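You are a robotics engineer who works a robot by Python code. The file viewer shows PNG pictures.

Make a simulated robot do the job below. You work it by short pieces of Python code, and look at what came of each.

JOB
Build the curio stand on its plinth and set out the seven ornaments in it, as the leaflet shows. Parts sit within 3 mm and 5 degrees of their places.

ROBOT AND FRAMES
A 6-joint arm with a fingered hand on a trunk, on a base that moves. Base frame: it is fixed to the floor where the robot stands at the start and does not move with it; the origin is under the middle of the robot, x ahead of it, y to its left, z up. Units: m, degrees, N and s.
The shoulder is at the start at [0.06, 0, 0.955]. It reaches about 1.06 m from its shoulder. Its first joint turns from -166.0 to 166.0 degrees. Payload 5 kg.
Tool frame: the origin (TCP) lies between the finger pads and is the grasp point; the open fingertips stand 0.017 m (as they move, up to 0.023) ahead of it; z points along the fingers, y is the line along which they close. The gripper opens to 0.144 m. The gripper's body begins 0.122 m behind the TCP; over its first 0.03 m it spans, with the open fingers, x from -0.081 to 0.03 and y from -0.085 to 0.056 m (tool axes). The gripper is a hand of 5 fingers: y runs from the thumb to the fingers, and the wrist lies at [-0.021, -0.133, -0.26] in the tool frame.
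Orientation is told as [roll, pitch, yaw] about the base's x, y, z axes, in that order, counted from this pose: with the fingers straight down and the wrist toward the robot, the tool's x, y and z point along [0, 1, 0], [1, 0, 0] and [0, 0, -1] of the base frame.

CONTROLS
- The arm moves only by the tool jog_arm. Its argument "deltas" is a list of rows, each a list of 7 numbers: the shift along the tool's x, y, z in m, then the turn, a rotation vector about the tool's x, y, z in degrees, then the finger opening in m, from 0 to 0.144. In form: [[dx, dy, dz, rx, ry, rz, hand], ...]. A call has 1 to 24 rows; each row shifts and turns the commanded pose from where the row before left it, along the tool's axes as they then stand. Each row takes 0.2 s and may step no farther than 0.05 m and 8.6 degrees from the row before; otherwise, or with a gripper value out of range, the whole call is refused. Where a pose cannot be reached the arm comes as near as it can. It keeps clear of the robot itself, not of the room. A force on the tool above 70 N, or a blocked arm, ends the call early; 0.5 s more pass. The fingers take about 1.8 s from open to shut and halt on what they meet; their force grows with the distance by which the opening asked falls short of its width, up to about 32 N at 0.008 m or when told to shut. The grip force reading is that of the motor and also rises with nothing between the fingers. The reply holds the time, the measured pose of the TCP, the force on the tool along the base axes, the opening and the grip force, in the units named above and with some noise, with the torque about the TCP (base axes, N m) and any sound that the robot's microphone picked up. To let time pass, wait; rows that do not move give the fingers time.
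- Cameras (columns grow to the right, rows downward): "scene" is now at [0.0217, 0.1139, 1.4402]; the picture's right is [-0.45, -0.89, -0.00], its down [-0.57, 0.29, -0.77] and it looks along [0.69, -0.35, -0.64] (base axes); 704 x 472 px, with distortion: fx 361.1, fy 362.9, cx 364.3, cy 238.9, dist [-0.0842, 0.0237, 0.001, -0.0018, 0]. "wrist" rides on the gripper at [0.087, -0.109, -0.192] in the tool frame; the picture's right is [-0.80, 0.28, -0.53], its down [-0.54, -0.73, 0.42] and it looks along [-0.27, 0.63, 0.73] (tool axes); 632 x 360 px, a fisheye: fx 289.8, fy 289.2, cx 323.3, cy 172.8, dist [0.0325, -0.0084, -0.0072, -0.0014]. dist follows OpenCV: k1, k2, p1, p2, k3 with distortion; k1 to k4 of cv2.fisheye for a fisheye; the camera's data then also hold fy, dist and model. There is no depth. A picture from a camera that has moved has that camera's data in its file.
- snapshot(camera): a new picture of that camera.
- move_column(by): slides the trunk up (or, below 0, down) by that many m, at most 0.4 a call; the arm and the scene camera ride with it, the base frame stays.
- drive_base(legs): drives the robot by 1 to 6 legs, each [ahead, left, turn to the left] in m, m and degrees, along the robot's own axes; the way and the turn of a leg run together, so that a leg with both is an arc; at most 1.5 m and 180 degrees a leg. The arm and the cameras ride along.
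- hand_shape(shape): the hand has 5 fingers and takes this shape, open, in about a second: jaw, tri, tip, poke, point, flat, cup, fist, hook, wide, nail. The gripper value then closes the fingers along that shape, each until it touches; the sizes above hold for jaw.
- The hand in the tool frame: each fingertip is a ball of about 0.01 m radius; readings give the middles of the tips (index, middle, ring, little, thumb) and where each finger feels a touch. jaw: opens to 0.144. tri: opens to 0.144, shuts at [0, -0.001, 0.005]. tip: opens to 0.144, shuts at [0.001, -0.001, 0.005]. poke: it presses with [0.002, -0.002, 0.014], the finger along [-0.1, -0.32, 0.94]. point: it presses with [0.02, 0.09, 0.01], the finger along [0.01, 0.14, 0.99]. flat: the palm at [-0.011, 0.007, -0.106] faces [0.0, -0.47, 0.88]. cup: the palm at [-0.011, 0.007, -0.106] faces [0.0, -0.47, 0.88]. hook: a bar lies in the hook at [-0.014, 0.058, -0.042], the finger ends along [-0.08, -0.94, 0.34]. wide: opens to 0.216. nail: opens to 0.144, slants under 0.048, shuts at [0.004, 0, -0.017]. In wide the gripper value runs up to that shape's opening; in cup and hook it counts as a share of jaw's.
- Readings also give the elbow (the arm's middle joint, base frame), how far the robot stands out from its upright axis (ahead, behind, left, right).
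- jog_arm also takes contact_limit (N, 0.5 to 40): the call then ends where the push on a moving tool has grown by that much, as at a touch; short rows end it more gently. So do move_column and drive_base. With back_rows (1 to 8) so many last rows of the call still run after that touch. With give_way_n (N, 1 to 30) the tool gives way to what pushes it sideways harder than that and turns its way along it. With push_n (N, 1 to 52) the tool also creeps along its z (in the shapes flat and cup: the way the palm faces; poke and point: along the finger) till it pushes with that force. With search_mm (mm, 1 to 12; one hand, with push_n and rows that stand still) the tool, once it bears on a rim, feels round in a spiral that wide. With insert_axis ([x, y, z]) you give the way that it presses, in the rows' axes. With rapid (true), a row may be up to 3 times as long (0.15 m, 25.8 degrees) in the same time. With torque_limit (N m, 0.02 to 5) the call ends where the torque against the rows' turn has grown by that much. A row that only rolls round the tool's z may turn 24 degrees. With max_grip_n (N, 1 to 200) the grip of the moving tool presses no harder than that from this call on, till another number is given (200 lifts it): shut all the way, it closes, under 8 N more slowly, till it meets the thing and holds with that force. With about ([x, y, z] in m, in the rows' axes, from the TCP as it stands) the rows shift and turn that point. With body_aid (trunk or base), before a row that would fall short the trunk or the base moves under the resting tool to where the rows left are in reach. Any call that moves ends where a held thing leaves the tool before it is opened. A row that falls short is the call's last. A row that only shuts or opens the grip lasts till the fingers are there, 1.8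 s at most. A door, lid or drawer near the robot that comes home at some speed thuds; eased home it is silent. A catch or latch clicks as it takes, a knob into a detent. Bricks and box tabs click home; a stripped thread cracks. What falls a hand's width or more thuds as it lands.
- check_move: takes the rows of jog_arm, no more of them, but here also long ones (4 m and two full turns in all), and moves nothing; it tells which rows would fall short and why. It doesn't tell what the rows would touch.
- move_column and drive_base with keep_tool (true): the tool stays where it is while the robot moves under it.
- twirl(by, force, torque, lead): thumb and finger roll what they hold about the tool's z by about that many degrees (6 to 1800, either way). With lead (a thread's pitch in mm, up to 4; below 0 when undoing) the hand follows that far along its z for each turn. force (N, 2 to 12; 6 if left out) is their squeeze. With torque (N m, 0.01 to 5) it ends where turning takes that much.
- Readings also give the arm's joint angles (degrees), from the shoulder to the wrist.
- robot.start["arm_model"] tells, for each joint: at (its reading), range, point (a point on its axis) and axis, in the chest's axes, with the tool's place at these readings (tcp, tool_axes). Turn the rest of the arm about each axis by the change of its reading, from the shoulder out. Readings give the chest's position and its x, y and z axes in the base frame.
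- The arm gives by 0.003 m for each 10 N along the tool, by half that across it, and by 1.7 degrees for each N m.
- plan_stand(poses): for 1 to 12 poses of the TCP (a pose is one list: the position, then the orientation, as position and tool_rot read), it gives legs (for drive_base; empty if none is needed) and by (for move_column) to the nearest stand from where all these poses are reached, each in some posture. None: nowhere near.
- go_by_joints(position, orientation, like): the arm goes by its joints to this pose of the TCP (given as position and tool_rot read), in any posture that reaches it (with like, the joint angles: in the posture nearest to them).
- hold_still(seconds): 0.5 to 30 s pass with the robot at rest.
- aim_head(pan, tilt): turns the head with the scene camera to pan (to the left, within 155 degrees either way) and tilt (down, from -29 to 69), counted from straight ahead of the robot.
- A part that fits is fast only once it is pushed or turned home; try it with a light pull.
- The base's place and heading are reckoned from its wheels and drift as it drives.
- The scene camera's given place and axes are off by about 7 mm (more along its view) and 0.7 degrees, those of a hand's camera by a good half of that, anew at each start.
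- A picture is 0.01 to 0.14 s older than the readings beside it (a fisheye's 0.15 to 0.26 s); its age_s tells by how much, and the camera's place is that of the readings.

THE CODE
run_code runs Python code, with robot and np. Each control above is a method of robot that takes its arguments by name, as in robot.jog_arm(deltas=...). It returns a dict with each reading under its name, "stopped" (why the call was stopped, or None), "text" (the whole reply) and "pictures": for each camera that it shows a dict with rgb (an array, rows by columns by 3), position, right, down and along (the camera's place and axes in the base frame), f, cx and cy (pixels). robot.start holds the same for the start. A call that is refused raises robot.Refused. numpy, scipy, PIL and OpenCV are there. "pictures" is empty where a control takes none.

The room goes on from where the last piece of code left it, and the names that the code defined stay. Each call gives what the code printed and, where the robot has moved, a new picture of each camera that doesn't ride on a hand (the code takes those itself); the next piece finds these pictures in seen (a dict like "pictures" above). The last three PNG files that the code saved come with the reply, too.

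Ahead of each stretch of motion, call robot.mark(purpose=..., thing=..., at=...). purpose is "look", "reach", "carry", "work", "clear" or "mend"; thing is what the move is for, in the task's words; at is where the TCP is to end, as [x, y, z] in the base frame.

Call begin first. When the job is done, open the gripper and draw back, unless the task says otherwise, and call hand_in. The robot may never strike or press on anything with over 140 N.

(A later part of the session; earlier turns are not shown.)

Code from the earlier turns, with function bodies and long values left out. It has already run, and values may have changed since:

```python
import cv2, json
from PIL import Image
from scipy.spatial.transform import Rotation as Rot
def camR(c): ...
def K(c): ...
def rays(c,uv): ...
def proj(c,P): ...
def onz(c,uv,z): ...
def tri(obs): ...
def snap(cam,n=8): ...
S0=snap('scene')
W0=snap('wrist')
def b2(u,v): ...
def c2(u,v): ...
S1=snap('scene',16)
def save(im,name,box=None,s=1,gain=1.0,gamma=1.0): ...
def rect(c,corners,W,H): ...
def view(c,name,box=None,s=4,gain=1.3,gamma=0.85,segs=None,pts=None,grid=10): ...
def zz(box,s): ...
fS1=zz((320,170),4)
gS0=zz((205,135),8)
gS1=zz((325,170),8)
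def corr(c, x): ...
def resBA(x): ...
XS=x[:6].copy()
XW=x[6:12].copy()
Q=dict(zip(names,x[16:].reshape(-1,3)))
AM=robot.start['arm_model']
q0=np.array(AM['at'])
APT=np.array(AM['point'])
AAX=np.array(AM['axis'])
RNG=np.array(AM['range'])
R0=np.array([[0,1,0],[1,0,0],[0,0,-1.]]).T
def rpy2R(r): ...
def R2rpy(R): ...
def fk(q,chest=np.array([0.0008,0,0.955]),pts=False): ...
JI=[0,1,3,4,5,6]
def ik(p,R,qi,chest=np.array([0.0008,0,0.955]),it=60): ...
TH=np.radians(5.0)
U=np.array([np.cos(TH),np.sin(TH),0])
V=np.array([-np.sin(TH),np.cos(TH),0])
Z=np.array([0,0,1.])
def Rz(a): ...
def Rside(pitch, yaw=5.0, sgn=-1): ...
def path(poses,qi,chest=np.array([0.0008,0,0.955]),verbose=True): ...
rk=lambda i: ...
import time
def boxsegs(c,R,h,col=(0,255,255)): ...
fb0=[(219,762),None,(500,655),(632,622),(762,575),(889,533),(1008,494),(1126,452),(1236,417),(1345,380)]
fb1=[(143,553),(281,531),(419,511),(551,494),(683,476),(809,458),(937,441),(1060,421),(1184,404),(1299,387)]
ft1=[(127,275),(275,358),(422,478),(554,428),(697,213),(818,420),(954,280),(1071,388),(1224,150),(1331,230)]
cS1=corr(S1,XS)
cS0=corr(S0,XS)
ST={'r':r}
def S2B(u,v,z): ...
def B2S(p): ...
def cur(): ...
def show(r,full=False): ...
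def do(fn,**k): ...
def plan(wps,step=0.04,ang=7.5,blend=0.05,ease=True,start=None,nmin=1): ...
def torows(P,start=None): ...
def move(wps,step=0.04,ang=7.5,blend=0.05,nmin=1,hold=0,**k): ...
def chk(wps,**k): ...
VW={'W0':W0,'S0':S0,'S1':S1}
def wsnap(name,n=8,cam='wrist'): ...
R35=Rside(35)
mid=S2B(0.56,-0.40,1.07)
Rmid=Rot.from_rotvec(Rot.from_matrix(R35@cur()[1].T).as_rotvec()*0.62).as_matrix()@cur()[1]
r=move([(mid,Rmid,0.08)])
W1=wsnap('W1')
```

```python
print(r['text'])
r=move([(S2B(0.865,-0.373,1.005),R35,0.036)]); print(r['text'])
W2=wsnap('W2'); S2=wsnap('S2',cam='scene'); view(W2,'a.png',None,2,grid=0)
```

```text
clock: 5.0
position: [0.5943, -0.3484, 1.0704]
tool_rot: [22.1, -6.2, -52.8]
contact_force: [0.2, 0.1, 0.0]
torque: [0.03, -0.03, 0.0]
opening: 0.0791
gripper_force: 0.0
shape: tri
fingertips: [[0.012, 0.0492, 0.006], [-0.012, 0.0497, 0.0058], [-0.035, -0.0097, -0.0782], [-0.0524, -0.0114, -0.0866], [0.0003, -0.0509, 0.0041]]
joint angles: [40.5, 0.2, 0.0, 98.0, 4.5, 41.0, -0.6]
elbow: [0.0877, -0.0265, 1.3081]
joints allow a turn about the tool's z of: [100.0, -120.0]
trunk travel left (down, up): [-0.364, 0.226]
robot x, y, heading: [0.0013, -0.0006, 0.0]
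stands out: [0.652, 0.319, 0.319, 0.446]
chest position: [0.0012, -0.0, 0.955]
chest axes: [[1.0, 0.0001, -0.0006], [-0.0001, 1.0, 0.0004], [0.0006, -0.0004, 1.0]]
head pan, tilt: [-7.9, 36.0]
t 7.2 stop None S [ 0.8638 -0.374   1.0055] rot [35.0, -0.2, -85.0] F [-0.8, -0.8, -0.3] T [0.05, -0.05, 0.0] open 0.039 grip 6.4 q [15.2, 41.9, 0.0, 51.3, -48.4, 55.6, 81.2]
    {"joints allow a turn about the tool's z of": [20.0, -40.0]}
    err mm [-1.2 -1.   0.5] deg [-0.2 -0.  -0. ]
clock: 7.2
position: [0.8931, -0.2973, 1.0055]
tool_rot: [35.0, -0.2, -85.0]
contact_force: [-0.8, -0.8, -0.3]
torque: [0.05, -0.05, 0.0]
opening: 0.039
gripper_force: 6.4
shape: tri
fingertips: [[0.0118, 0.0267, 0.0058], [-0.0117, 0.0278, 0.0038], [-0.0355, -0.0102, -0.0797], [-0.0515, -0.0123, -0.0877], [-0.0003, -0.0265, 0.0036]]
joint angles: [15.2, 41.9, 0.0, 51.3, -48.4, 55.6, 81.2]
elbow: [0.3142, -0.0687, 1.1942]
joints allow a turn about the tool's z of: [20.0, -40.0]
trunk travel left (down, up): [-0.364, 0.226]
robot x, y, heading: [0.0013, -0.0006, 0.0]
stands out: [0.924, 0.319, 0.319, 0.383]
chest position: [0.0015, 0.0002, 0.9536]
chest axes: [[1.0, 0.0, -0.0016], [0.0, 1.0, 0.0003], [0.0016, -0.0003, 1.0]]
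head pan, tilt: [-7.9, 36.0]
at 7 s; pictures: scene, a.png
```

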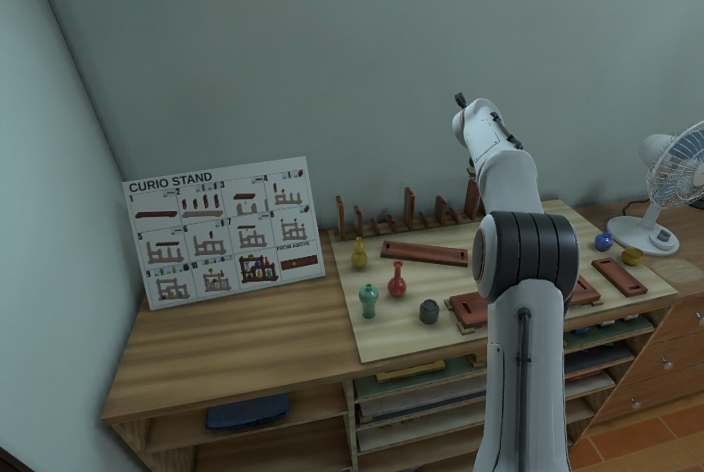

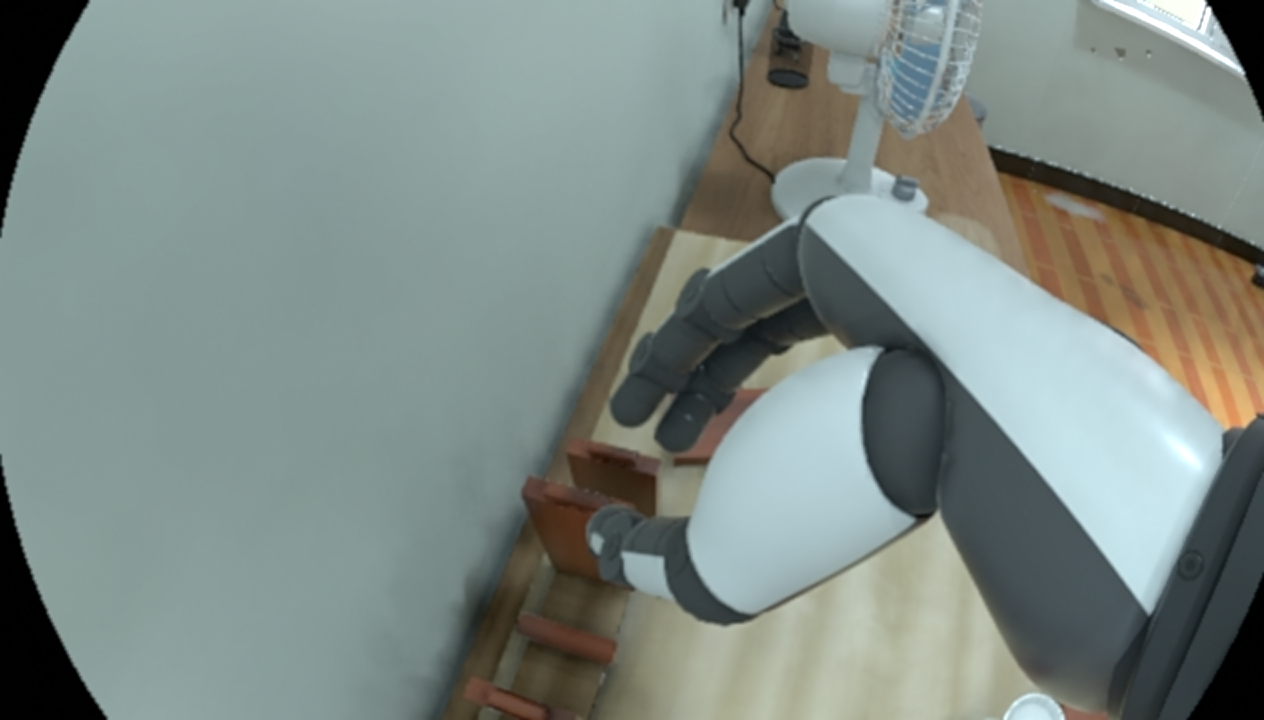

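```python
from scipy.ndimage import map_coordinates, gaussian_filter1d
PR=dict(th=5.0,zm=0.840,mu0=0.4672,mu1=0.9386,mv0=0.0616,mv1=-0.736,
 pu=0.5316,pv=-0.3379,pz=0.8642,pyaw=0.,PL=0.34,PW=0.08,PT=0.014,SL=0.032,SW=0.009,
 ru=0.8995,rv=0.0278,rz=0.850,ryaw=0.,W=0.06,T=0.012,hT=0.110,hM=0.070,hS=0.028,hC=0.015,TL=0.030,TW=0.008,TH=0.005,
 sW=0.06,sT=0.012,sE=0.013,sz=0.8535)
for n,a,b in (('A','A1','A2'),('B','B1','B3'),('C','C1','C2')):
    c_=B2S((Q[a]+Q[b])/2); d=B2S(Q[a]-Q[b]); PR[n+'u'],PR[n+'v']=c_[:2]; PR[n+'yaw']=np.degrees(np.arctan2(d[1],d[0]))-90
for i in range(6): PR['xs%d'%i]=XS[i]; PR['xw%d'%i]=XW[i]
KIND={1:'T',2:'M',3:'C',4:'S',5:'T',6:'C',7:'M',8:'C',9:'T',10:'M'}
for i in KIND: PR['du%d'%i]=PR['dv%d'%i]=PR['dh%d'%i]=0.
SLOTS={'A':[-.1,.1],'B':[-.1,0,.1],'C':[-.05,.05]}
def rz_(a): a=np.radians(a); c,s=np.cos(a),np.sin(a); return np.array([[c,-s,0],[s,c,0],[0,0,1.]])
# geometry items: ('box',c,R,h,tag,use) or ('rect',c,R,h,tag,use)
def g_upright(P,kind,b,R,tag,dh=0,low=False):
    h=P['h'+kind]+dh; G=[('box',b+R[:,2]*h/2,R,np.array([P['W'],P['T'],h])/2,tag,kind!='C')]
    if kind!='C': G.append(('box',b+R[:,2]*(h+P['TH']/2),R,np.array([P['TL'],P['TW'],P['TH']])/2,tag+'t',True))
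    if low: G.append(('box',b-R[:,2]*(P['TH']/2),R,np.array([P['TL'],P['TW'],P['TH']])/2,tag+'b',True))
    return G
def g_shelf(P,n,top,R,tag):
    L=2*SLOTS[n][-1]+2*P['sE']; G=[('box',top-R[:,2]*P['sT']/2,R,np.array([P['sW'],L,P['sT']])/2,tag,True)]
    for s in SLOTS[n]: G.append(('rect',top+R[:,1]*s,R,np.array([P['SL'],P['SW'],0])/2,tag+'s',True))
    return G
def rackpos(P,i): return S2B(P['ru']+P['du%d'%i],P['rv']+P['dv%d'%i],P['rz'])-rz_(P['th']+P['ryaw'])[:,1]*0.05*(i-1)
def slotpos(P,k): return S2B(P['pu'],P['pv'],P['pz'])+rz_(P['th']+P['pyaw'])[:,1]*(0.25-0.1*k)
STATE={'rack':set(KIND),'shelves':set('ABC'),'built':[],'held':None}
def model(P,c):
    st=c['state']; G=[]; Rm=rz_(P['th'])
    G.append(('rect',S2B((P['mu0']+P['mu1'])/2,(P['mv0']+P['mv1'])/2,P['zm']),Rm,np.array([P['mu1']-P['mu0'],P['mv0']-P['mv1'],0])/2,'mat',True))
    Rp=rz_(P['th']+P['pyaw']); G.append(('box',S2B(P['pu'],P['pv'],P['pz']-P['PT']/2),Rp,np.array([P['PW'],P['PL'],P['PT']])/2,'plinth',True))
    for k in (1,2,3,4): G.append(('rect',slotpos(P,k),Rp,np.array([P['SL'],P['SW'],0])/2,'ps%d'%k,True))
    Rr=rz_(P['th']+P['ryaw'])
    for i in sorted(st['rack']): G+=g_upright(P,KIND[i],rackpos(P,i),Rr,'r%d'%i,P['dh%d'%i])
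    for n in sorted(st['shelves']): G+=g_shelf(P,n,S2B(P[n+'u'],P[n+'v'],P['sz']),rz_(5+P[n+'yaw']),n)
    for f in st['built']: G+=f(P,c)
    if st['held']: G+=st['held'](P,c)
    return G
_E=[]
for ax in range(3):
    a,b=[i for i in range(3) if i!=ax]
    for sa in (-1,1):
        for sb in (-1,1):
            p=np.zeros(3); p[a]=sa; p[b]=sb; q=p.copy(); p[ax]=-1; q[ax]=1; _E.append((p,q,a,sa,b,sb))
EB=np.array([[e[0],e[1]] for e in _E]); ER=np.array([[[-1,-1,0],[1,-1,0]],[[1,-1,0],[1,1,0]],[[1,1,0],[-1,1,0]],[[-1,1,0],[-1,-1,0]]],float)
def segs_of(G): return np.concatenate([g[1]+((EB if g[0]=='box' else ER)*g[3])@g[2].T for g in G])
def ccam(P,c):
    k='xw' if c['model']=='fisheye' else 'xs'; return corr(c,np.array([P[k+str(i)] for i in range(6)]))
def occluded(G,o,X,eps=4e-4):
    d=X-o; occ=np.zeros(len(X),bool)
    for g in G:
        if g[0]!='box': continue
        ol=(o-g[1])@g[2]; dl=d@g[2]; dl=np.where(np.abs(dl)<1e-9,1e-9,dl); h=g[3]-eps
        t1=(-h-ol)/dl; t2=(h-ol)/dl; tn=np.minimum(t1,t2).max(1); tf=np.maximum(t1,t2).min(1)
        occ|=(tn<tf)&(tn<1)&(tf>0)
    return occ
def capsule(m,cc,a,b,r):
    for t in np.linspace(0,1,14):
        X=a+(b-a)*t; q=(X-cc['position'])@camR(cc); dist=np.linalg.norm(q)
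        if q[2]<0.03 or (cc['model']!='fisheye' and np.hypot(q[0],q[1])/q[2]>1.6): continue
        k=1.1 if cc['model']=='fisheye' else (dist/q[2])**2
        cv2.circle(m,tuple(int(v) for v in proj(cc,X)[0]),int(k*cc['f']*r/dist+2),1,-1)
ORN={}
def mkmask(c):
    m=np.zeros(c['rgb'].shape[:2],np.uint8); cc=ccam(PR,c); p,R=c['tcp']; tips=np.array(c['r']['fingertips'])
    if c['model']=='fisheye':
        cv2.fillPoly(m,[np.int32([[396,100],[420,93],[455,102],[530,145],[632,205],[632,360],[540,360],[485,325],[462,272],[385,316],[345,325],[336,285],[345,235],[375,193],[405,172]])],1)
        for i,(k,b) in enumerate((([.012,.062,-.04],[.012,.04,-.10]),([-.012,.062,-.04],[-.012,.04,-.10]))):
            k=np.array(k); k[1]=tips[i,1]*.55+.034; capsule(m,cc,p+R@tips[i],p+R@k,.0115); capsule(m,cc,p+R@k,p+R@np.array(b),.014)
        for i in (2,3): capsule(m,cc,p+R@tips[i],p+R@np.array([tips[i,0],.04,-.07]),.012)
        capsule(m,cc,p+R@tips[4],p+R@np.array([0,tips[4,1]*.7-.035,-.065]),.0135)
        yy,xx=np.mgrid[:360,:632]; m[np.hypot(xx-323,yy-173)>305]=1
    else:
        _,_,L,_=fk(c['r']['joint angles'],np.array(c['r']['chest position']),True); L=list(L[[1,3,4,5,6]])+[p+R@np.array([-.02,-.02,-.12])]
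        for a,b,r_ in zip(L,L[1:],(.062,.065,.052,.052,.06)): capsule(m,cc,a,b,r_)
        for t in tips: capsule(m,cc,L[-1],p+R@t,.016)
    for n,(b,h,r_) in c['state'].get('orn',{}).items(): capsule(m,cc,b+Z*r_*.5,b+Z*(h-r_*.3),r_*.95)
    m[:3]=m[-3:]=1; m[:,:3]=m[:,-3:]=1
    return m
def setstate(c): c['state']={k:(v.copy() if hasattr(v,'copy') else v) for k,v in STATE.items()}; c['mask']=mkmask(c)
def samples(P,c,sp=2.5):
    G=model(P,c); cc=ccam(P,c); o=cc['position']; S=segs_of(G); idx=[];ts=[];tags=[]; j=0
    for g in G:
        for e in range(12 if g[0]=='box' else 4):
            ok=g[5]
            if g[0]=='box':
                _,_,a,sa,b,sb=_E[e]; ol=(o-g[1])@g[2]; ok=ok and (ol[a]*sa>g[3][a] or ol[b]*sb>g[3][b])
            else: ok=ok and (o-g[1])@g[2][:,2]>0
            if ok:
                uv=proj(cc,np.linspace(S[j,0],S[j,1],4)); l=np.linalg.norm(np.diff(uv,axis=0),axis=1).sum()
                if 3.5<l<3000:
                    n=int(min(60,max(1,(l-3)/sp))); t=np.linspace(1.7/l,1-1.7/l,n) if n>1 else [.5]; idx+=[j]*n; ts+=list(t); tags+=[g[4]]*n
            j+=1
    idx=np.array(idx); ts=np.array(ts); tags=np.array(tags); X=S[idx,0]+(S[idx,1]-S[idx,0])*ts[:,None]
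    uv=proj(cc,X); H,Wd=c['mask'].shape; q=(X-o)@camR(cc)
    ok=(uv[:,0]>0)&(uv[:,0]<Wd-1)&(uv[:,1]>0)&(uv[:,1]<H-1)&(q[:,2]>0.3*np.linalg.norm(q,axis=1))&~occluded(G,o,X)
    ok[ok]=c['mask'][np.int32(uv[ok,1]+.5),np.int32(uv[ok,0]+.5)]==0
    idx,ts,tags,X,uv=idx[ok],ts[ok],tags[ok],X[ok],uv[ok]
    tg=proj(cc,X+(S[idx,1]-S[idx,0])*1e-3)-uv; tg/=np.linalg.norm(tg,axis=1)[:,None]
    return dict(idx=idx,t=ts,tag=tags,uv=uv,n=np.c_[-tg[:,1],tg[:,0]],tg=tg)
def measure(P,c,rng,only=None):
    s=samples(P,c)
    if only is not None:
        k=np.array([only(t) for t in s['tag']],bool); s={a:b[k] for a,b in s.items()}
    d=np.arange(-rng-1.5,rng+1.51,.25); prof=0
    if len(s['uv'])==0: s['m']=s['uv']; s['w']=np.zeros(0); s['d']=np.zeros(0); return s
    for a in (-1,0,1):
        XY=s['uv'][:,None]+s['n'][:,None]*d[None,:,None]+s['tg'][:,None]*a
        prof=prof+np.stack([map_coordinates(c['rgb'][...,k],[XY[...,1],XY[...,0]],order=3,mode='nearest') for k in range(3)],-1)/3
    g=np.linalg.norm(gaussian_filter1d(prof,1.5,axis=1,order=1,mode='nearest'),axis=2)*4
    pk=np.zeros_like(g,bool); pk[:,1:-1]=(g[:,1:-1]>g[:,:-2])&(g[:,1:-1]>=g[:,2:]); pk&=np.abs(d)<=rng
    sc=np.where(pk,g**.7*np.exp(-.5*(d/(rng*.6))**2),0); i=sc.argmax(1).clip(1,len(d)-2); r_=np.arange(len(i))
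    a,b,e=g[r_,i-1],g[r_,i],g[r_,i+1]; off=d[i]+.25*np.clip(.5*(a-e)/np.minimum(a-2*b+e,-1e-9),-1,1)
    ok=(sc.max(1)>0)&(b>5); s['d']=off; s['m']=s['uv']+s['n']*off[:,None]; s['w']=np.clip(b/25,0.2,1)
    return {k:v[ok] for k,v in s.items()}
def isang(k): return k=='th' or k.endswith('yaw') or k.endswith('_a')
def fit(views,free,rngs=(3,2,1.5,1.2),only=None,P=None,verbose=True,prior0=None):
    P=PR if P is None else P; ks=list(free); x0=np.array([(prior0 or {}).get(k,P[k]) for k in ks]); sg=np.array([free[k] for k in ks]); x=np.array([P[k] for k in ks])
    st=np.array([1e-3 if isang(k) else 1e-5 for k in ks])
    for rng in rngs:
        M=[measure(P,VW[v],rng,only) for v in views]
        def res(x):
            Pp=dict(P); Pp.update(zip(ks,x)); out=[]
            for v,m in zip(views,M):
                if len(m['t'])==0: continue
                c=VW[v]; S=segs_of(model(Pp,c)); X=S[m['idx'],0]+(S[m['idx'],1]-S[m['idx'],0])*m['t'][:,None]
                out.append(((proj(ccam(Pp,c),X)-m['m'])*m['n']).sum(1))
            return np.concatenate(out)
        w0=np.concatenate([m['w']/np.sqrt(1+np.bincount(m['idx'])[m['idx']]/5) for m in M if len(m['t'])])/0.35
        r0=res(x); J=np.array([(res(x+np.eye(len(x))[i]*st[i])-r0)/st[i] for i in range(len(x))]).T; dx=np.zeros(len(x))
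        for it in range(8):
            rr=r0+J@dx; w=w0/np.sqrt(1+(rr/(0.3*rng))**2)
            A=np.r_[J*w[:,None],np.diag(1/sg)]; dx=np.linalg.lstsq(A,-np.r_[r0*w,(x-x0)/sg],rcond=None)[0]
        x=x+dx; P.update(zip(ks,map(float,x)))
    sd=np.sqrt(np.diag(np.linalg.inv(A.T@A))); rr=r0+J@dx
    if verbose:
        j=0; t=[]
        for v,m in zip(views,M): n=len(m['t']); t.append('%s:%d/%.2f'%(v,n,np.median(np.abs(rr[j:j+n]))*1.48 if n else 0)); j+=n
        print(' '.join(t)); print(', '.join(('%s %.2f±%.2f'%(k,a,b)) if isang(k) else '%s %.1f±%.1f'%(k,a*1e3,b*1e3) for k,a,b in zip(ks,x,sd)))
def over(v,name,box=None,s=3,P=None,gain=1.2,mask=False,raw=False):
    c=VW[v]; P=PR if P is None else P; view(c,name,box,s,gain,grid=0); im=np.array(Image.open(name)); box=box or (0,0); sm=samples(P,c,1.5); raw_=im.copy()
    b0=np.maximum(0,np.int32(box[:2]))
    for q in (sm['uv']-b0+.5)*s-.5: cv2.circle(im,tuple(np.int32(q*16)),12,(0,255,255),-1,cv2.LINE_AA,4)
    if mask:
        for cn in cv2.findContours(c['mask'],cv2.RETR_LIST,cv2.CHAIN_APPROX_NONE)[0]: cv2.polylines(im,[np.int32((cn[:,0]-b0+.5)*s)],True,(255,0,255),1)
    if raw: im=np.concatenate([raw_,im],1)
    Image.fromarray(im).save(name)
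def ornguess(uv,h,r_): return (onz(cS1,fS1(*uv),0.84)[0],h,r_)
STATE['orn']={'green':ornguess((195,576),.085,.021),'red':ornguess((307,497),.09,.021),'gourd':ornguess((157,380),.08,.02),'black':ornguess((434,592),.045,.021),'gu':ornguess((682,422),.085,.02),'blue':ornguess((1128,312),.042,.021),'gold':ornguess((1240,365),.032,.023)}
r_=robot.start
for c in (S0,S1,W0): c['tcp']=(np.array(r_['position']),rpy2R(r_['tool_rot'])); c['r']={k:v for k,v in r_.items() if k!='pictures'}
for v in VW: setstate(VW[v])
over('W1','a.png',(0,90,420,360),3,mask=True); over('W2','b.png',(200,180,400,360),5,mask=True); over('S1','c.png',(320,170,690,370),4,mask=True)
```

```text
at 7 s; pictures: a.png, b.png, c.png
```

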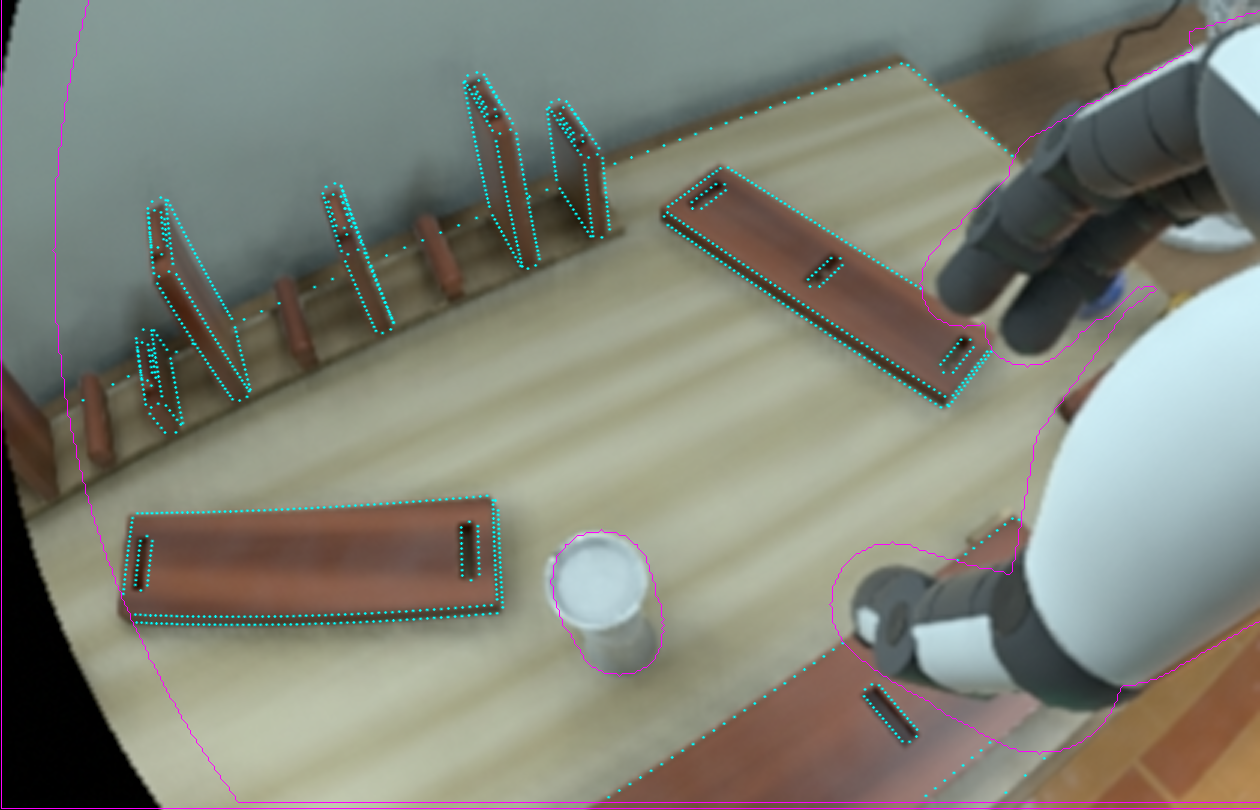

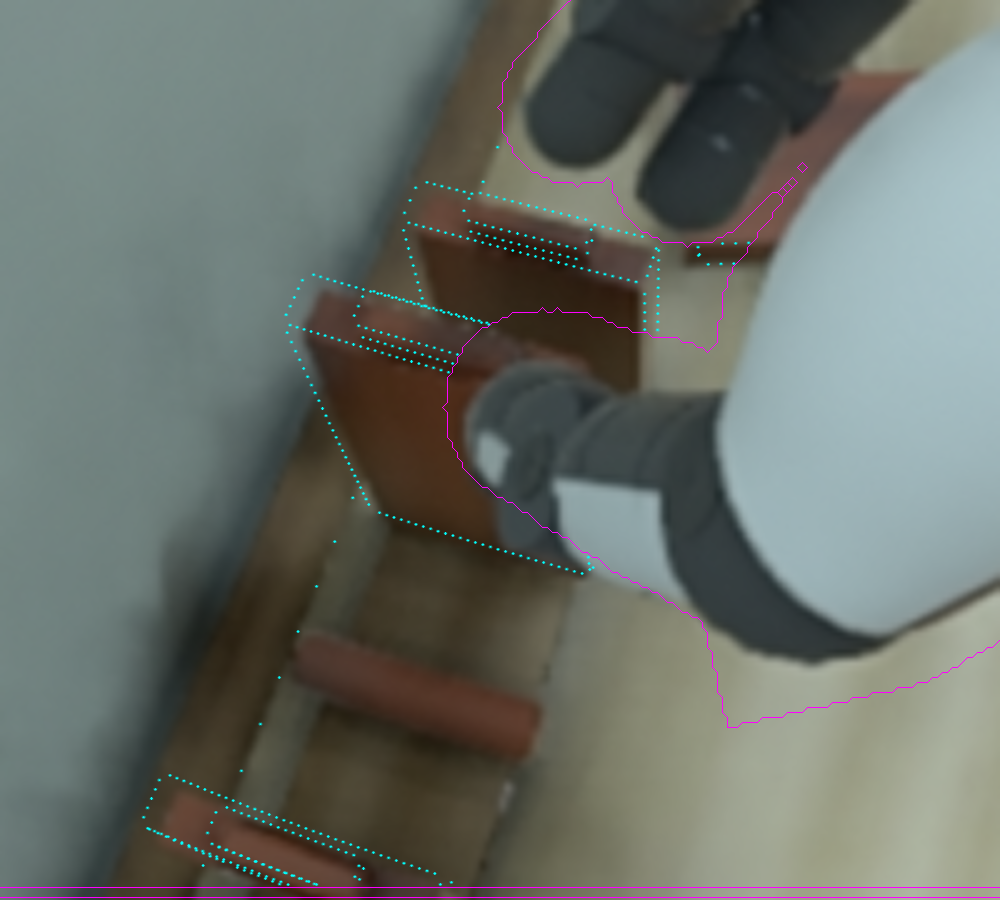

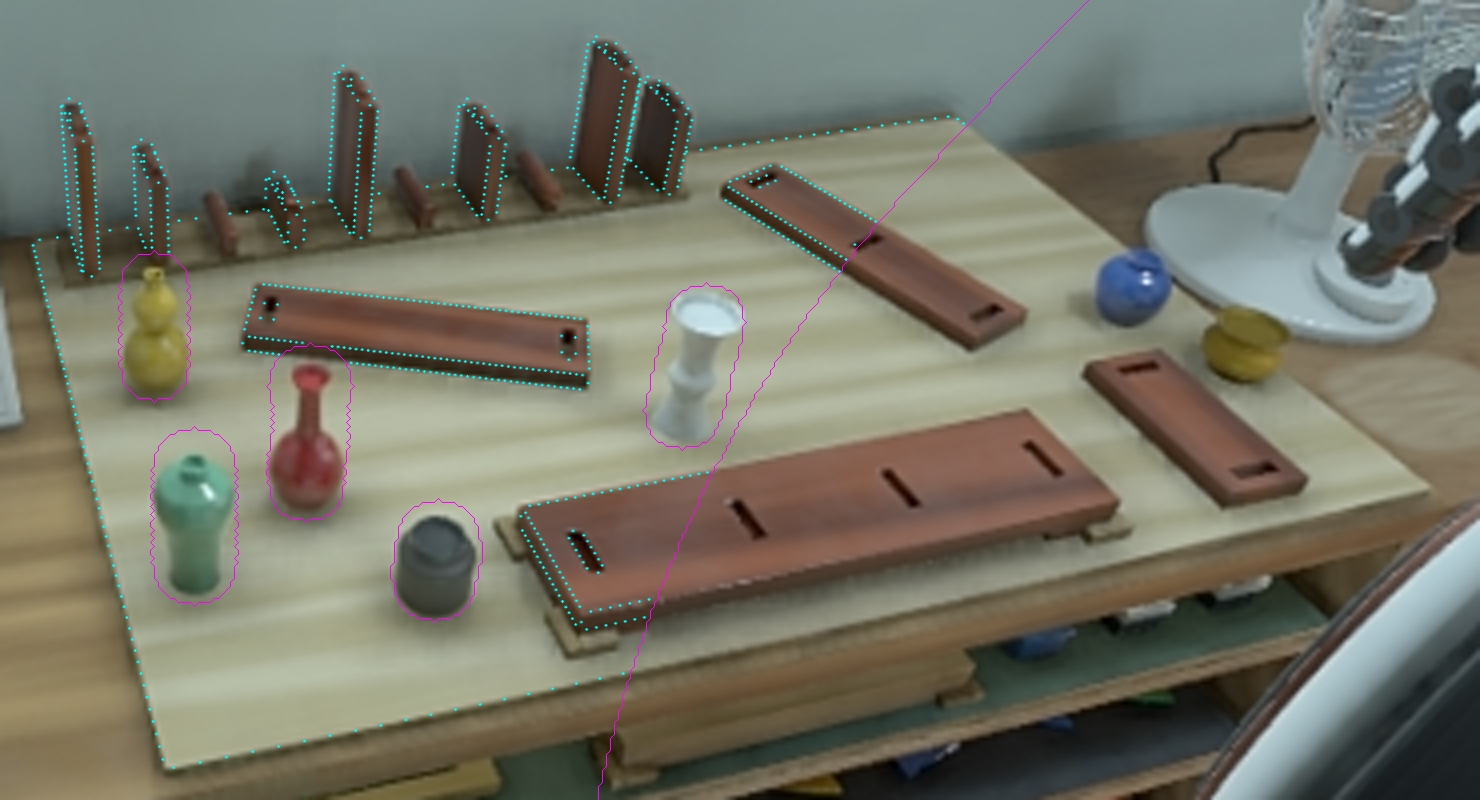

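```python
_RC={}
def pixrays(cc):
    key=cc['model']; H,Wd=cc['rgb'].shape[:2]
    if key not in _RC:
        g=np.stack(np.meshgrid(np.arange(Wd),np.arange(H)),-1).reshape(-1,2); _RC[key]=np.float32(rays(cc,g)@camR(cc))
    return _RC[key]
def capsule(m,cc,a,b,r):
    D=pixrays(cc); R=camR(cc); a=np.float32((a-cc['position'])@R); e=np.float32((b-cc['position'])@R)-a
    da=D@a; de=D@e; t=np.clip((da*de-a@e)/np.maximum(e@e-de*de,1e-12),0,1); dd=da+t*de
    d2=(a@a+2*t*(a@e)+t*t*(e@e))-dd*dd
    m[((d2<(r+dd*1.5/cc['f'])**2)&(dd>0)).reshape(m.shape)]=1
def mkmask(c):
    m=np.zeros(c['rgb'].shape[:2],np.uint8); cc=ccam(PR,c); p,R=c['tcp']; tips=np.array(c['r']['fingertips'])
    if c['model']=='fisheye':
        cv2.fillPoly(m,[np.int32([[396,100],[420,93],[455,102],[530,145],[632,205],[632,360],[540,360],[485,325],[462,272],[385,312],[345,305],[338,275],[345,235],[375,193],[405,172]])],1)
        for i in range(4):
            if tips[i,2]>-0.04:
                k=np.array([tips[i,0],tips[i,1]*.55+.034,-.04]); capsule(m,cc,p+R@tips[i],p+R@k,.0105); capsule(m,cc,p+R@k,p+R@np.array([tips[i,0],.04,-.10]),.014)
            else: capsule(m,cc,p+R@tips[i],p+R@np.array([tips[i,0],.03,-.08]),.011)
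        t=tips[4]; k=t+np.array([0,-.013,-.02]); capsule(m,cc,p+R@t,p+R@k,.0115); capsule(m,cc,p+R@k,p+R@np.array([0.002,t[1]*.6-.042,-.065]),.0135)
        yy,xx=np.mgrid[:360,:632]; m[np.hypot(xx-323,yy-173)>305]=1
    else:
        _,_,L,_=fk(c['r']['joint angles'],np.array(c['r']['chest position']),True); L=list(L[[1,3,4,5,6]])+[p+R@np.array([-.02,-.02,-.12])]
        for a,b,r_ in zip(L,L[1:],(.055,.065,.052,.052,.06)): capsule(m,cc,a,b,r_)
        ax=fk(c['r']['joint angles'],pts=True)[3][3]; capsule(m,cc,L[1]-ax*.03,L[1]+ax*.03,.07)
        for t in tips: capsule(m,cc,L[-1],p+R@t,.02)
    for n,(b,h,r_) in c['state'].get('orn',{}).items(): capsule(m,cc,b+Z*r_*.5,b+Z*(h-r_*.5),r_)
    m[:3]=m[-3:]=1; m[:,:3]=m[:,-3:]=1
    return m
PR.update(RW=0.066,RL=0.486,Rdu=-0.002,Rdv=0.0)
def g_rack(P,c):
    Rr=rz_(P['th']+P['ryaw']); cen=S2B(P['ru']+P['Rdu'],P['rv']+P['Rdv'],(P['rz']+P['zm'])/2)-Rr[:,1]*0.225
    return [('box',cen,Rr,np.array([P['RW'],P['RL'],P['rz']-P['zm']])/2,'rack',False)]
STATE['built']=[g_rack]
for v in VW: setstate(VW[v])
PR.update(W=0.056,ru=0.8975,hT=0.107,hM=0.068,hS=0.027,T=0.011)
CAMF={**{'xs%d'%i:(0.008 if i<3 else 0.005) for i in range(6)},**{'xw%d'%i:(0.005 if i<3 else 0.003) for i in range(6)}}
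CAM0={k:0. for k in CAMF}
GEO={k:0.005 for k in 'zm mu0 mu1 mv0 mv1 pu pv pz PL PW ru rv rz hT hM hS W sW sz Au Av Bu Bv Cu Cv'.split()}
GEO.update({k:0.002 for k in 'PT SL SW T TL TW TH sT sE'.split()}); GEO.update({k:1. for k in 'th pyaw ryaw Ayaw Byaw Cyaw'.split()})
t0=time.time()
fit(['S0','S1','S2','W0','W1','W2'],{**GEO,**CAMF},rngs=(3,2.5,2,1.5,1.2,1.2),prior0=CAM0); print(time.time()-t0)
over('W1','a.png',(0,90,420,360),3,mask=True); over('W2','b.png',(200,180,400,360),5,mask=True); over('S1','c.png',(320,170,690,370),4,mask=True)
```

```text
S0:571/0.16 S1:728/0.16 S2:397/0.18 W0:731/0.19 W1:788/0.21 W2:218/0.34
zm 840.6±1.3, mu0 467.7±0.5, mu1 938.7±0.6, mv0 62.4±0.4, mv1 -737.7±0.8, pu 532.3±0.4, pv -337.2±0.4, pz 864.8±1.2, PL 343.5±0.5, PW 83.3±0.3, ru 898.0±0.8, rv 28.4±0.4, rz 843.5±1.2, hT 115.7±0.4, hM 75.6±0.4, hS 31.6±0.6, W 55.3±0.3, sW 59.4±0.2, sz 855.0±1.2, Au 756.2±0.5, Av -172.0±0.4, Bu 771.5±0.5, Bv -529.0±0.5, Cu 549.5±0.5, Cv -620.4±0.6, PT 15.4±0.5, SL 30.9±0.4, SW 8.4±0.2, T 11.2±0.1, TL 29.2±0.8, TW 8.9±0.3, TH 4.6±0.3, sT 12.8±0.3, sE 13.9±0.1, th 5.09±0.05, pyaw -0.01±0.09, ryaw 0.01±0.08, Ayaw -24.23±0.11, Byaw -72.61±0.12, Cyaw -90.57±0.44, xs0 7.3±0.8, xs1 -14.4±0.8, xs2 8.3±0.4, xs3 -0.6±0.9, xs4 3.6±1.1, xs5 -1.0±0.8, xw0 -2.8±0.7, xw1 4.1±0.8, xw2 0.6±0.5, xw3 -1.4±0.5, xw4 -1.3±0.7, xw5 -0.1±1.1
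6.635199308395386
at 7 s; pictures: a.png, b.png, c.png
```

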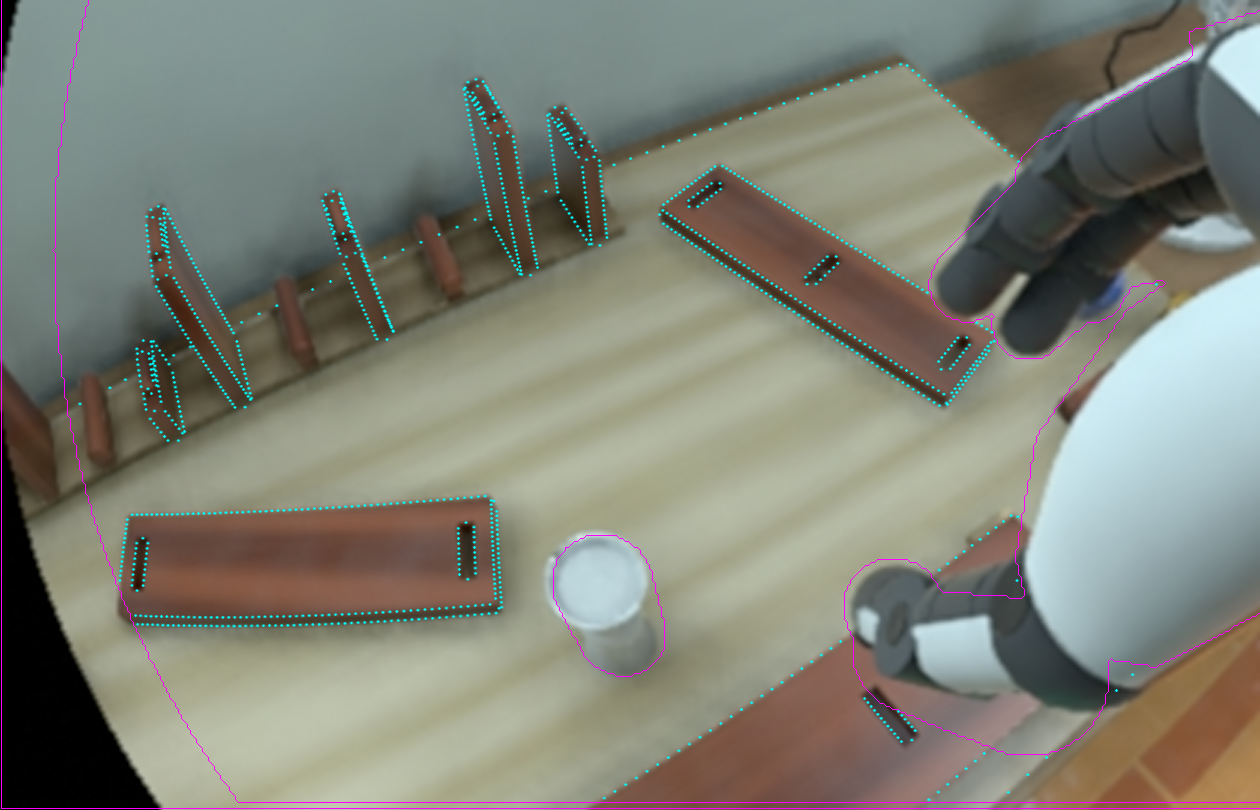

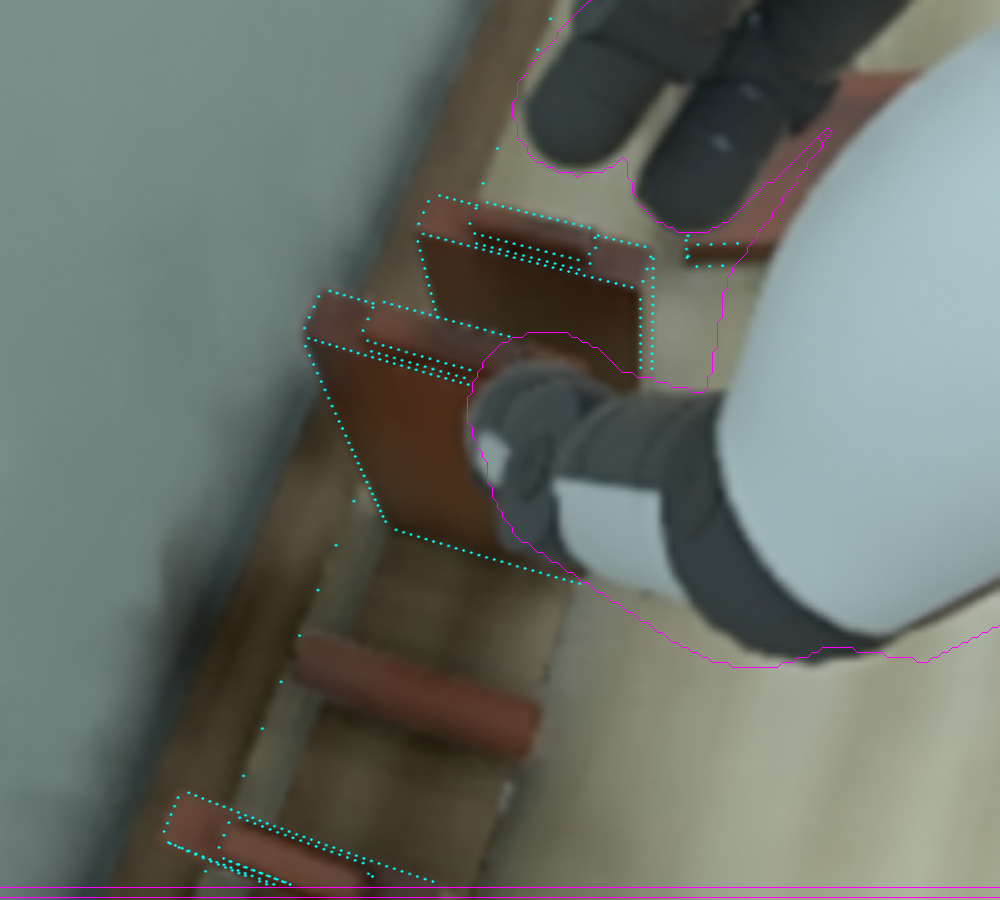

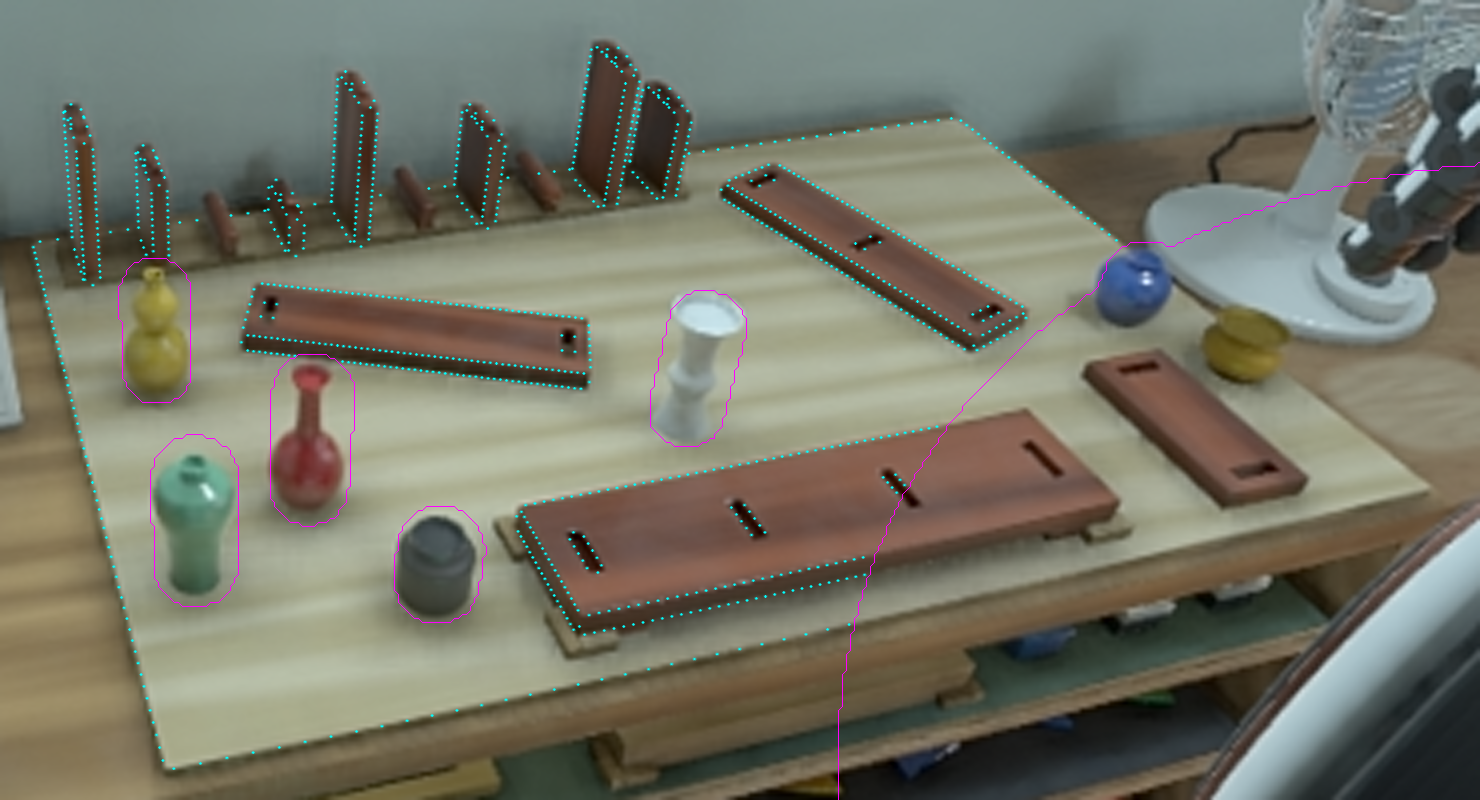

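```python
for c,poly in ((S0,[[545,175],[500,215],[470,270],[452,330],[470,375],[420,472],[704,472],[704,0],[540,100],[505,175]]),(S1,[[704,280],[640,315],[600,400],[590,472],[704,472]])):
    m=np.zeros((472,704),np.uint8); cv2.fillPoly(m,[np.int32(poly)],1)
    for n,(b,h,r_) in c['state']['orn'].items(): capsule(m,ccam(PR,c),b+Z*r_*.5,b+Z*(h-r_*.5),r_)
    m[:3]=m[-3:]=1; m[:,:3]=m[:,-3:]=1; c['mask']=m
PR.update(rz=0.849,hT=0.110,hM=0.070,hS=0.026,TH=0.006,TW=0.008,RW=0.064,Rdu=0.0)
G2={k:v for k,v in GEO.items() if k not in ('rz','hS')}
fit(['S0','S1','S2','W0','W1','W2'],{**G2,**CAMF},rngs=(1.5,1.2,1.2),prior0=CAM0)
P2=dict(PR); fit(['S0','S1','S2','W0','W1','W2'],{k+str(i):0.003 for i in (1,2,4,5,7,9,10) for k in ('du','dv','dh')},rngs=(1.5,1.2),P=P2)
over('W2','a.png',(240,200,350,360),6,raw=True,gain=1.8); over('W1','b.png',(0,100,220,260),6,gain=1.5)
```

```text
S0:813/0.15 S1:917/0.14 S2:379/0.16 W0:703/0.19 W1:765/0.21 W2:217/0.40
zm 839.9±0.5, mu0 467.8±0.3, mu1 938.9±0.5, mv0 62.2±0.4, mv1 -738.1±0.6, pu 532.5±0.3, pv -337.4±0.3, pz 864.3±0.5, PL 343.5±0.4, PW 83.2±0.3, ru 898.2±0.7, rv 28.2±0.3, hT 109.7±0.4, hM 69.7±0.4, W 55.1±0.3, sW 59.3±0.2, sz 854.5±0.4, Au 756.3±0.4, Av -172.2±0.3, Bu 771.7±0.3, Bv -529.2±0.3, Cu 549.6±0.3, Cv -620.7±0.4, PT 15.7±0.5, SL 30.9±0.4, SW 8.5±0.2, T 11.3±0.1, TL 29.3±0.8, TW 8.7±0.3, TH 4.7±0.3, sT 12.9±0.2, sE 13.9±0.1, th 5.08±0.05, pyaw 0.02±0.08, ryaw -0.02±0.08, Ayaw -24.22±0.11, Byaw -72.60±0.12, Cyaw -90.78±0.30, xs0 6.9±0.8, xs1 -14.3±0.7, xs2 8.3±0.4, xs3 -0.5±0.8, xs4 3.6±0.9, xs5 -0.7±0.4, xw0 -2.9±0.6, xw1 3.8±0.7, xw2 0.4±0.5, xw3 -1.3±0.4, xw4 -1.2±0.5, xw5 0.5±0.4
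S0:815/0.14 S1:921/0.14 S2:382/0.16 W0:704/0.20 W1:765/0.21 W2:212/0.34
du1 0.5±1.8, dv1 0.1±0.3, dh1 -0.4±1.1, du2 0.7±2.0, dv2 -0.1±0.4, dh2 -0.5±1.3, du4 -0.6±1.0, dv4 -0.0±0.3, dh4 -0.0±0.8, du5 0.1±0.5, dv5 -0.1±0.1, dh5 -0.1±0.4, du7 -0.6±0.5, dv7 0.1±0.1, dh7 0.5±0.5, du9 0.2±0.3, dv9 -0.1±0.2, dh9 -0.0±0.5, du10 0.0±0.2, dv10 -0.1±0.2, dh10 -0.2±0.4
at 7 s; pictures: a.png, b.png
```

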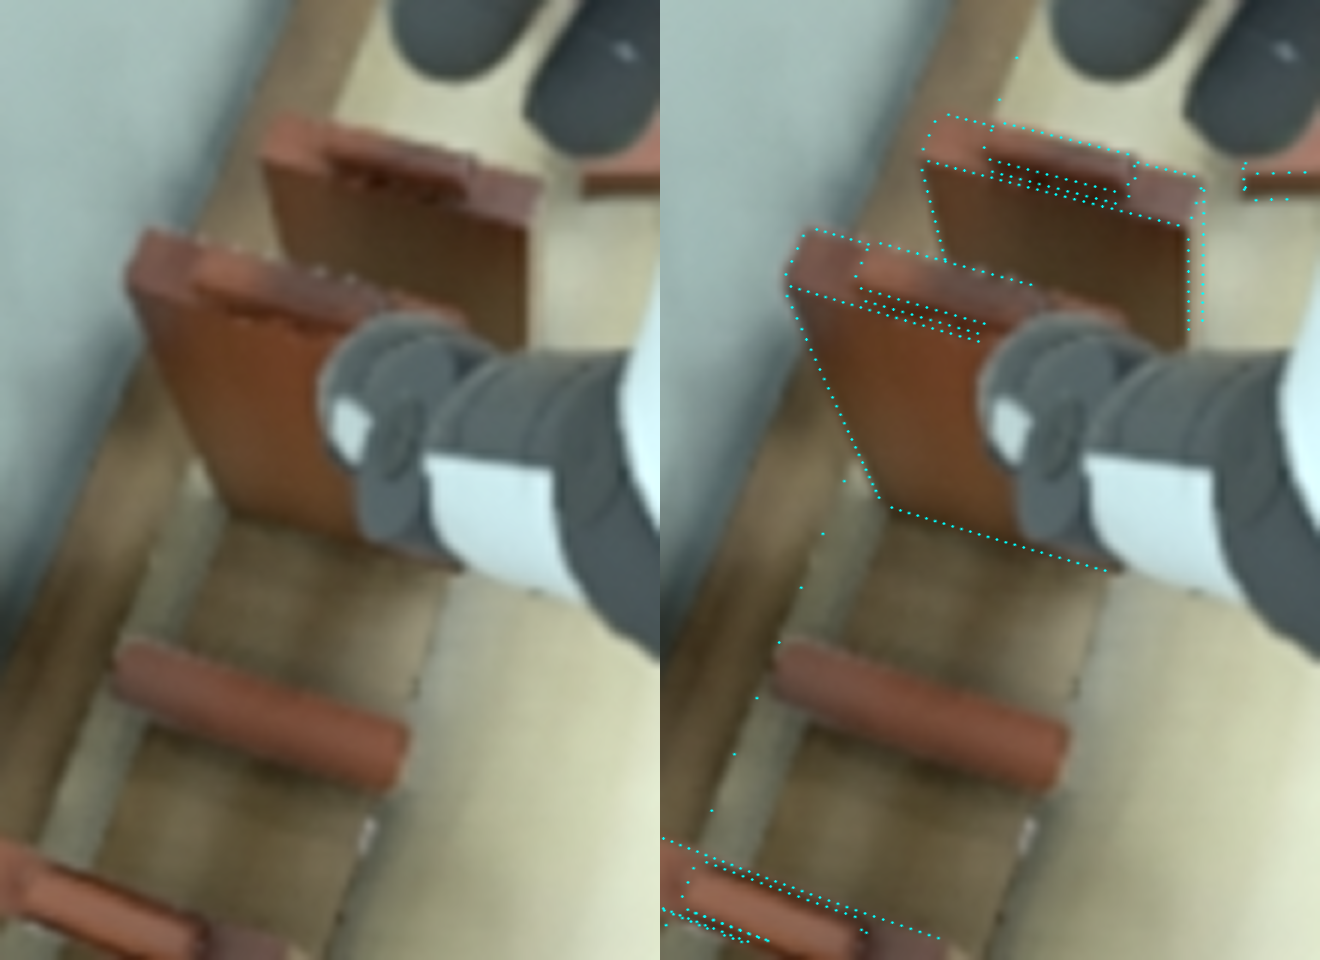

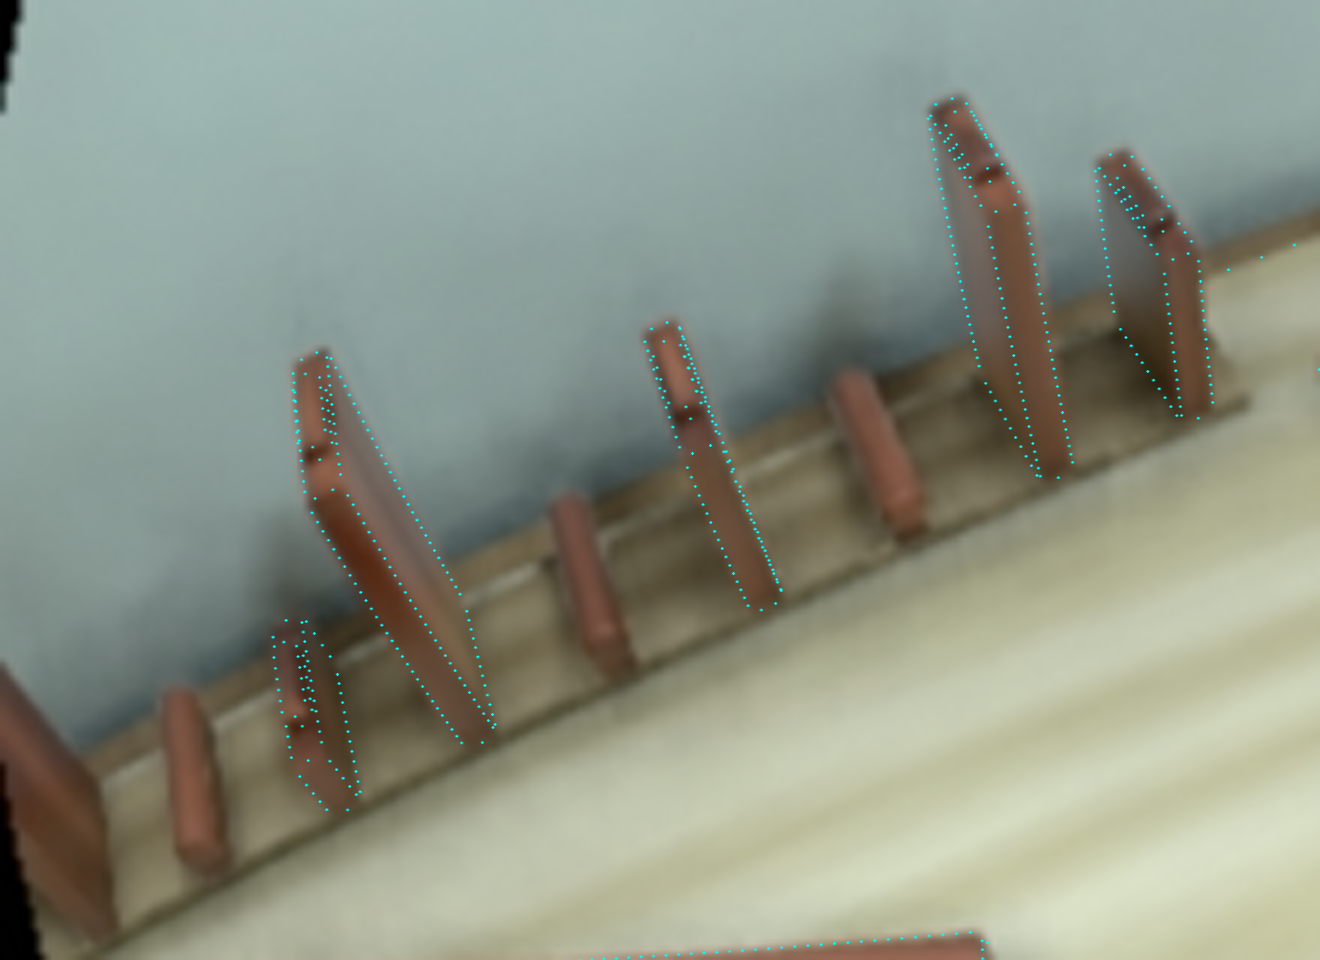

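```python
R35=Rside(35,PR['th'])
g=rackpos(PR,9)-U*0.002+Z*0.085
robot.mark(purpose='reach',thing='tall upright',at=list(g))
r=move([(g,R35,0.028)],step=0.025); print(r['fingertips'])
c=wsnap('W3'); setstate(c); over('W3','a.png',(220,150,400,360),4,raw=True,gain=1.6)
```

```text
t 8.7 stop None S [ 0.8984 -0.3721  0.933 ] rot [35.1, -0.1, -85.2] F [-0.9, 0.2, 1.1] T [-0.02, 0.02, 0.03] open 0.0286 grip 0.1 q [14.1, 50.0, 0.0, 47.6, -50.6, 51.9, 87.3]
    {"joints allow a turn about the tool's z of": [10.0, -40.0]}
    err mm [ 1.7 -0.3 -1. ] deg [-0.1  -0.1  -0.28]
[[0.0122, 0.0246, 0.0053], [-0.0115, 0.0248, 0.0061], [-0.0355, -0.0102, -0.0797], [-0.0523, -0.012, -0.0872], [0.0003, -0.025, 0.0033]]
at 9 s; pictures: scene, a.png
```

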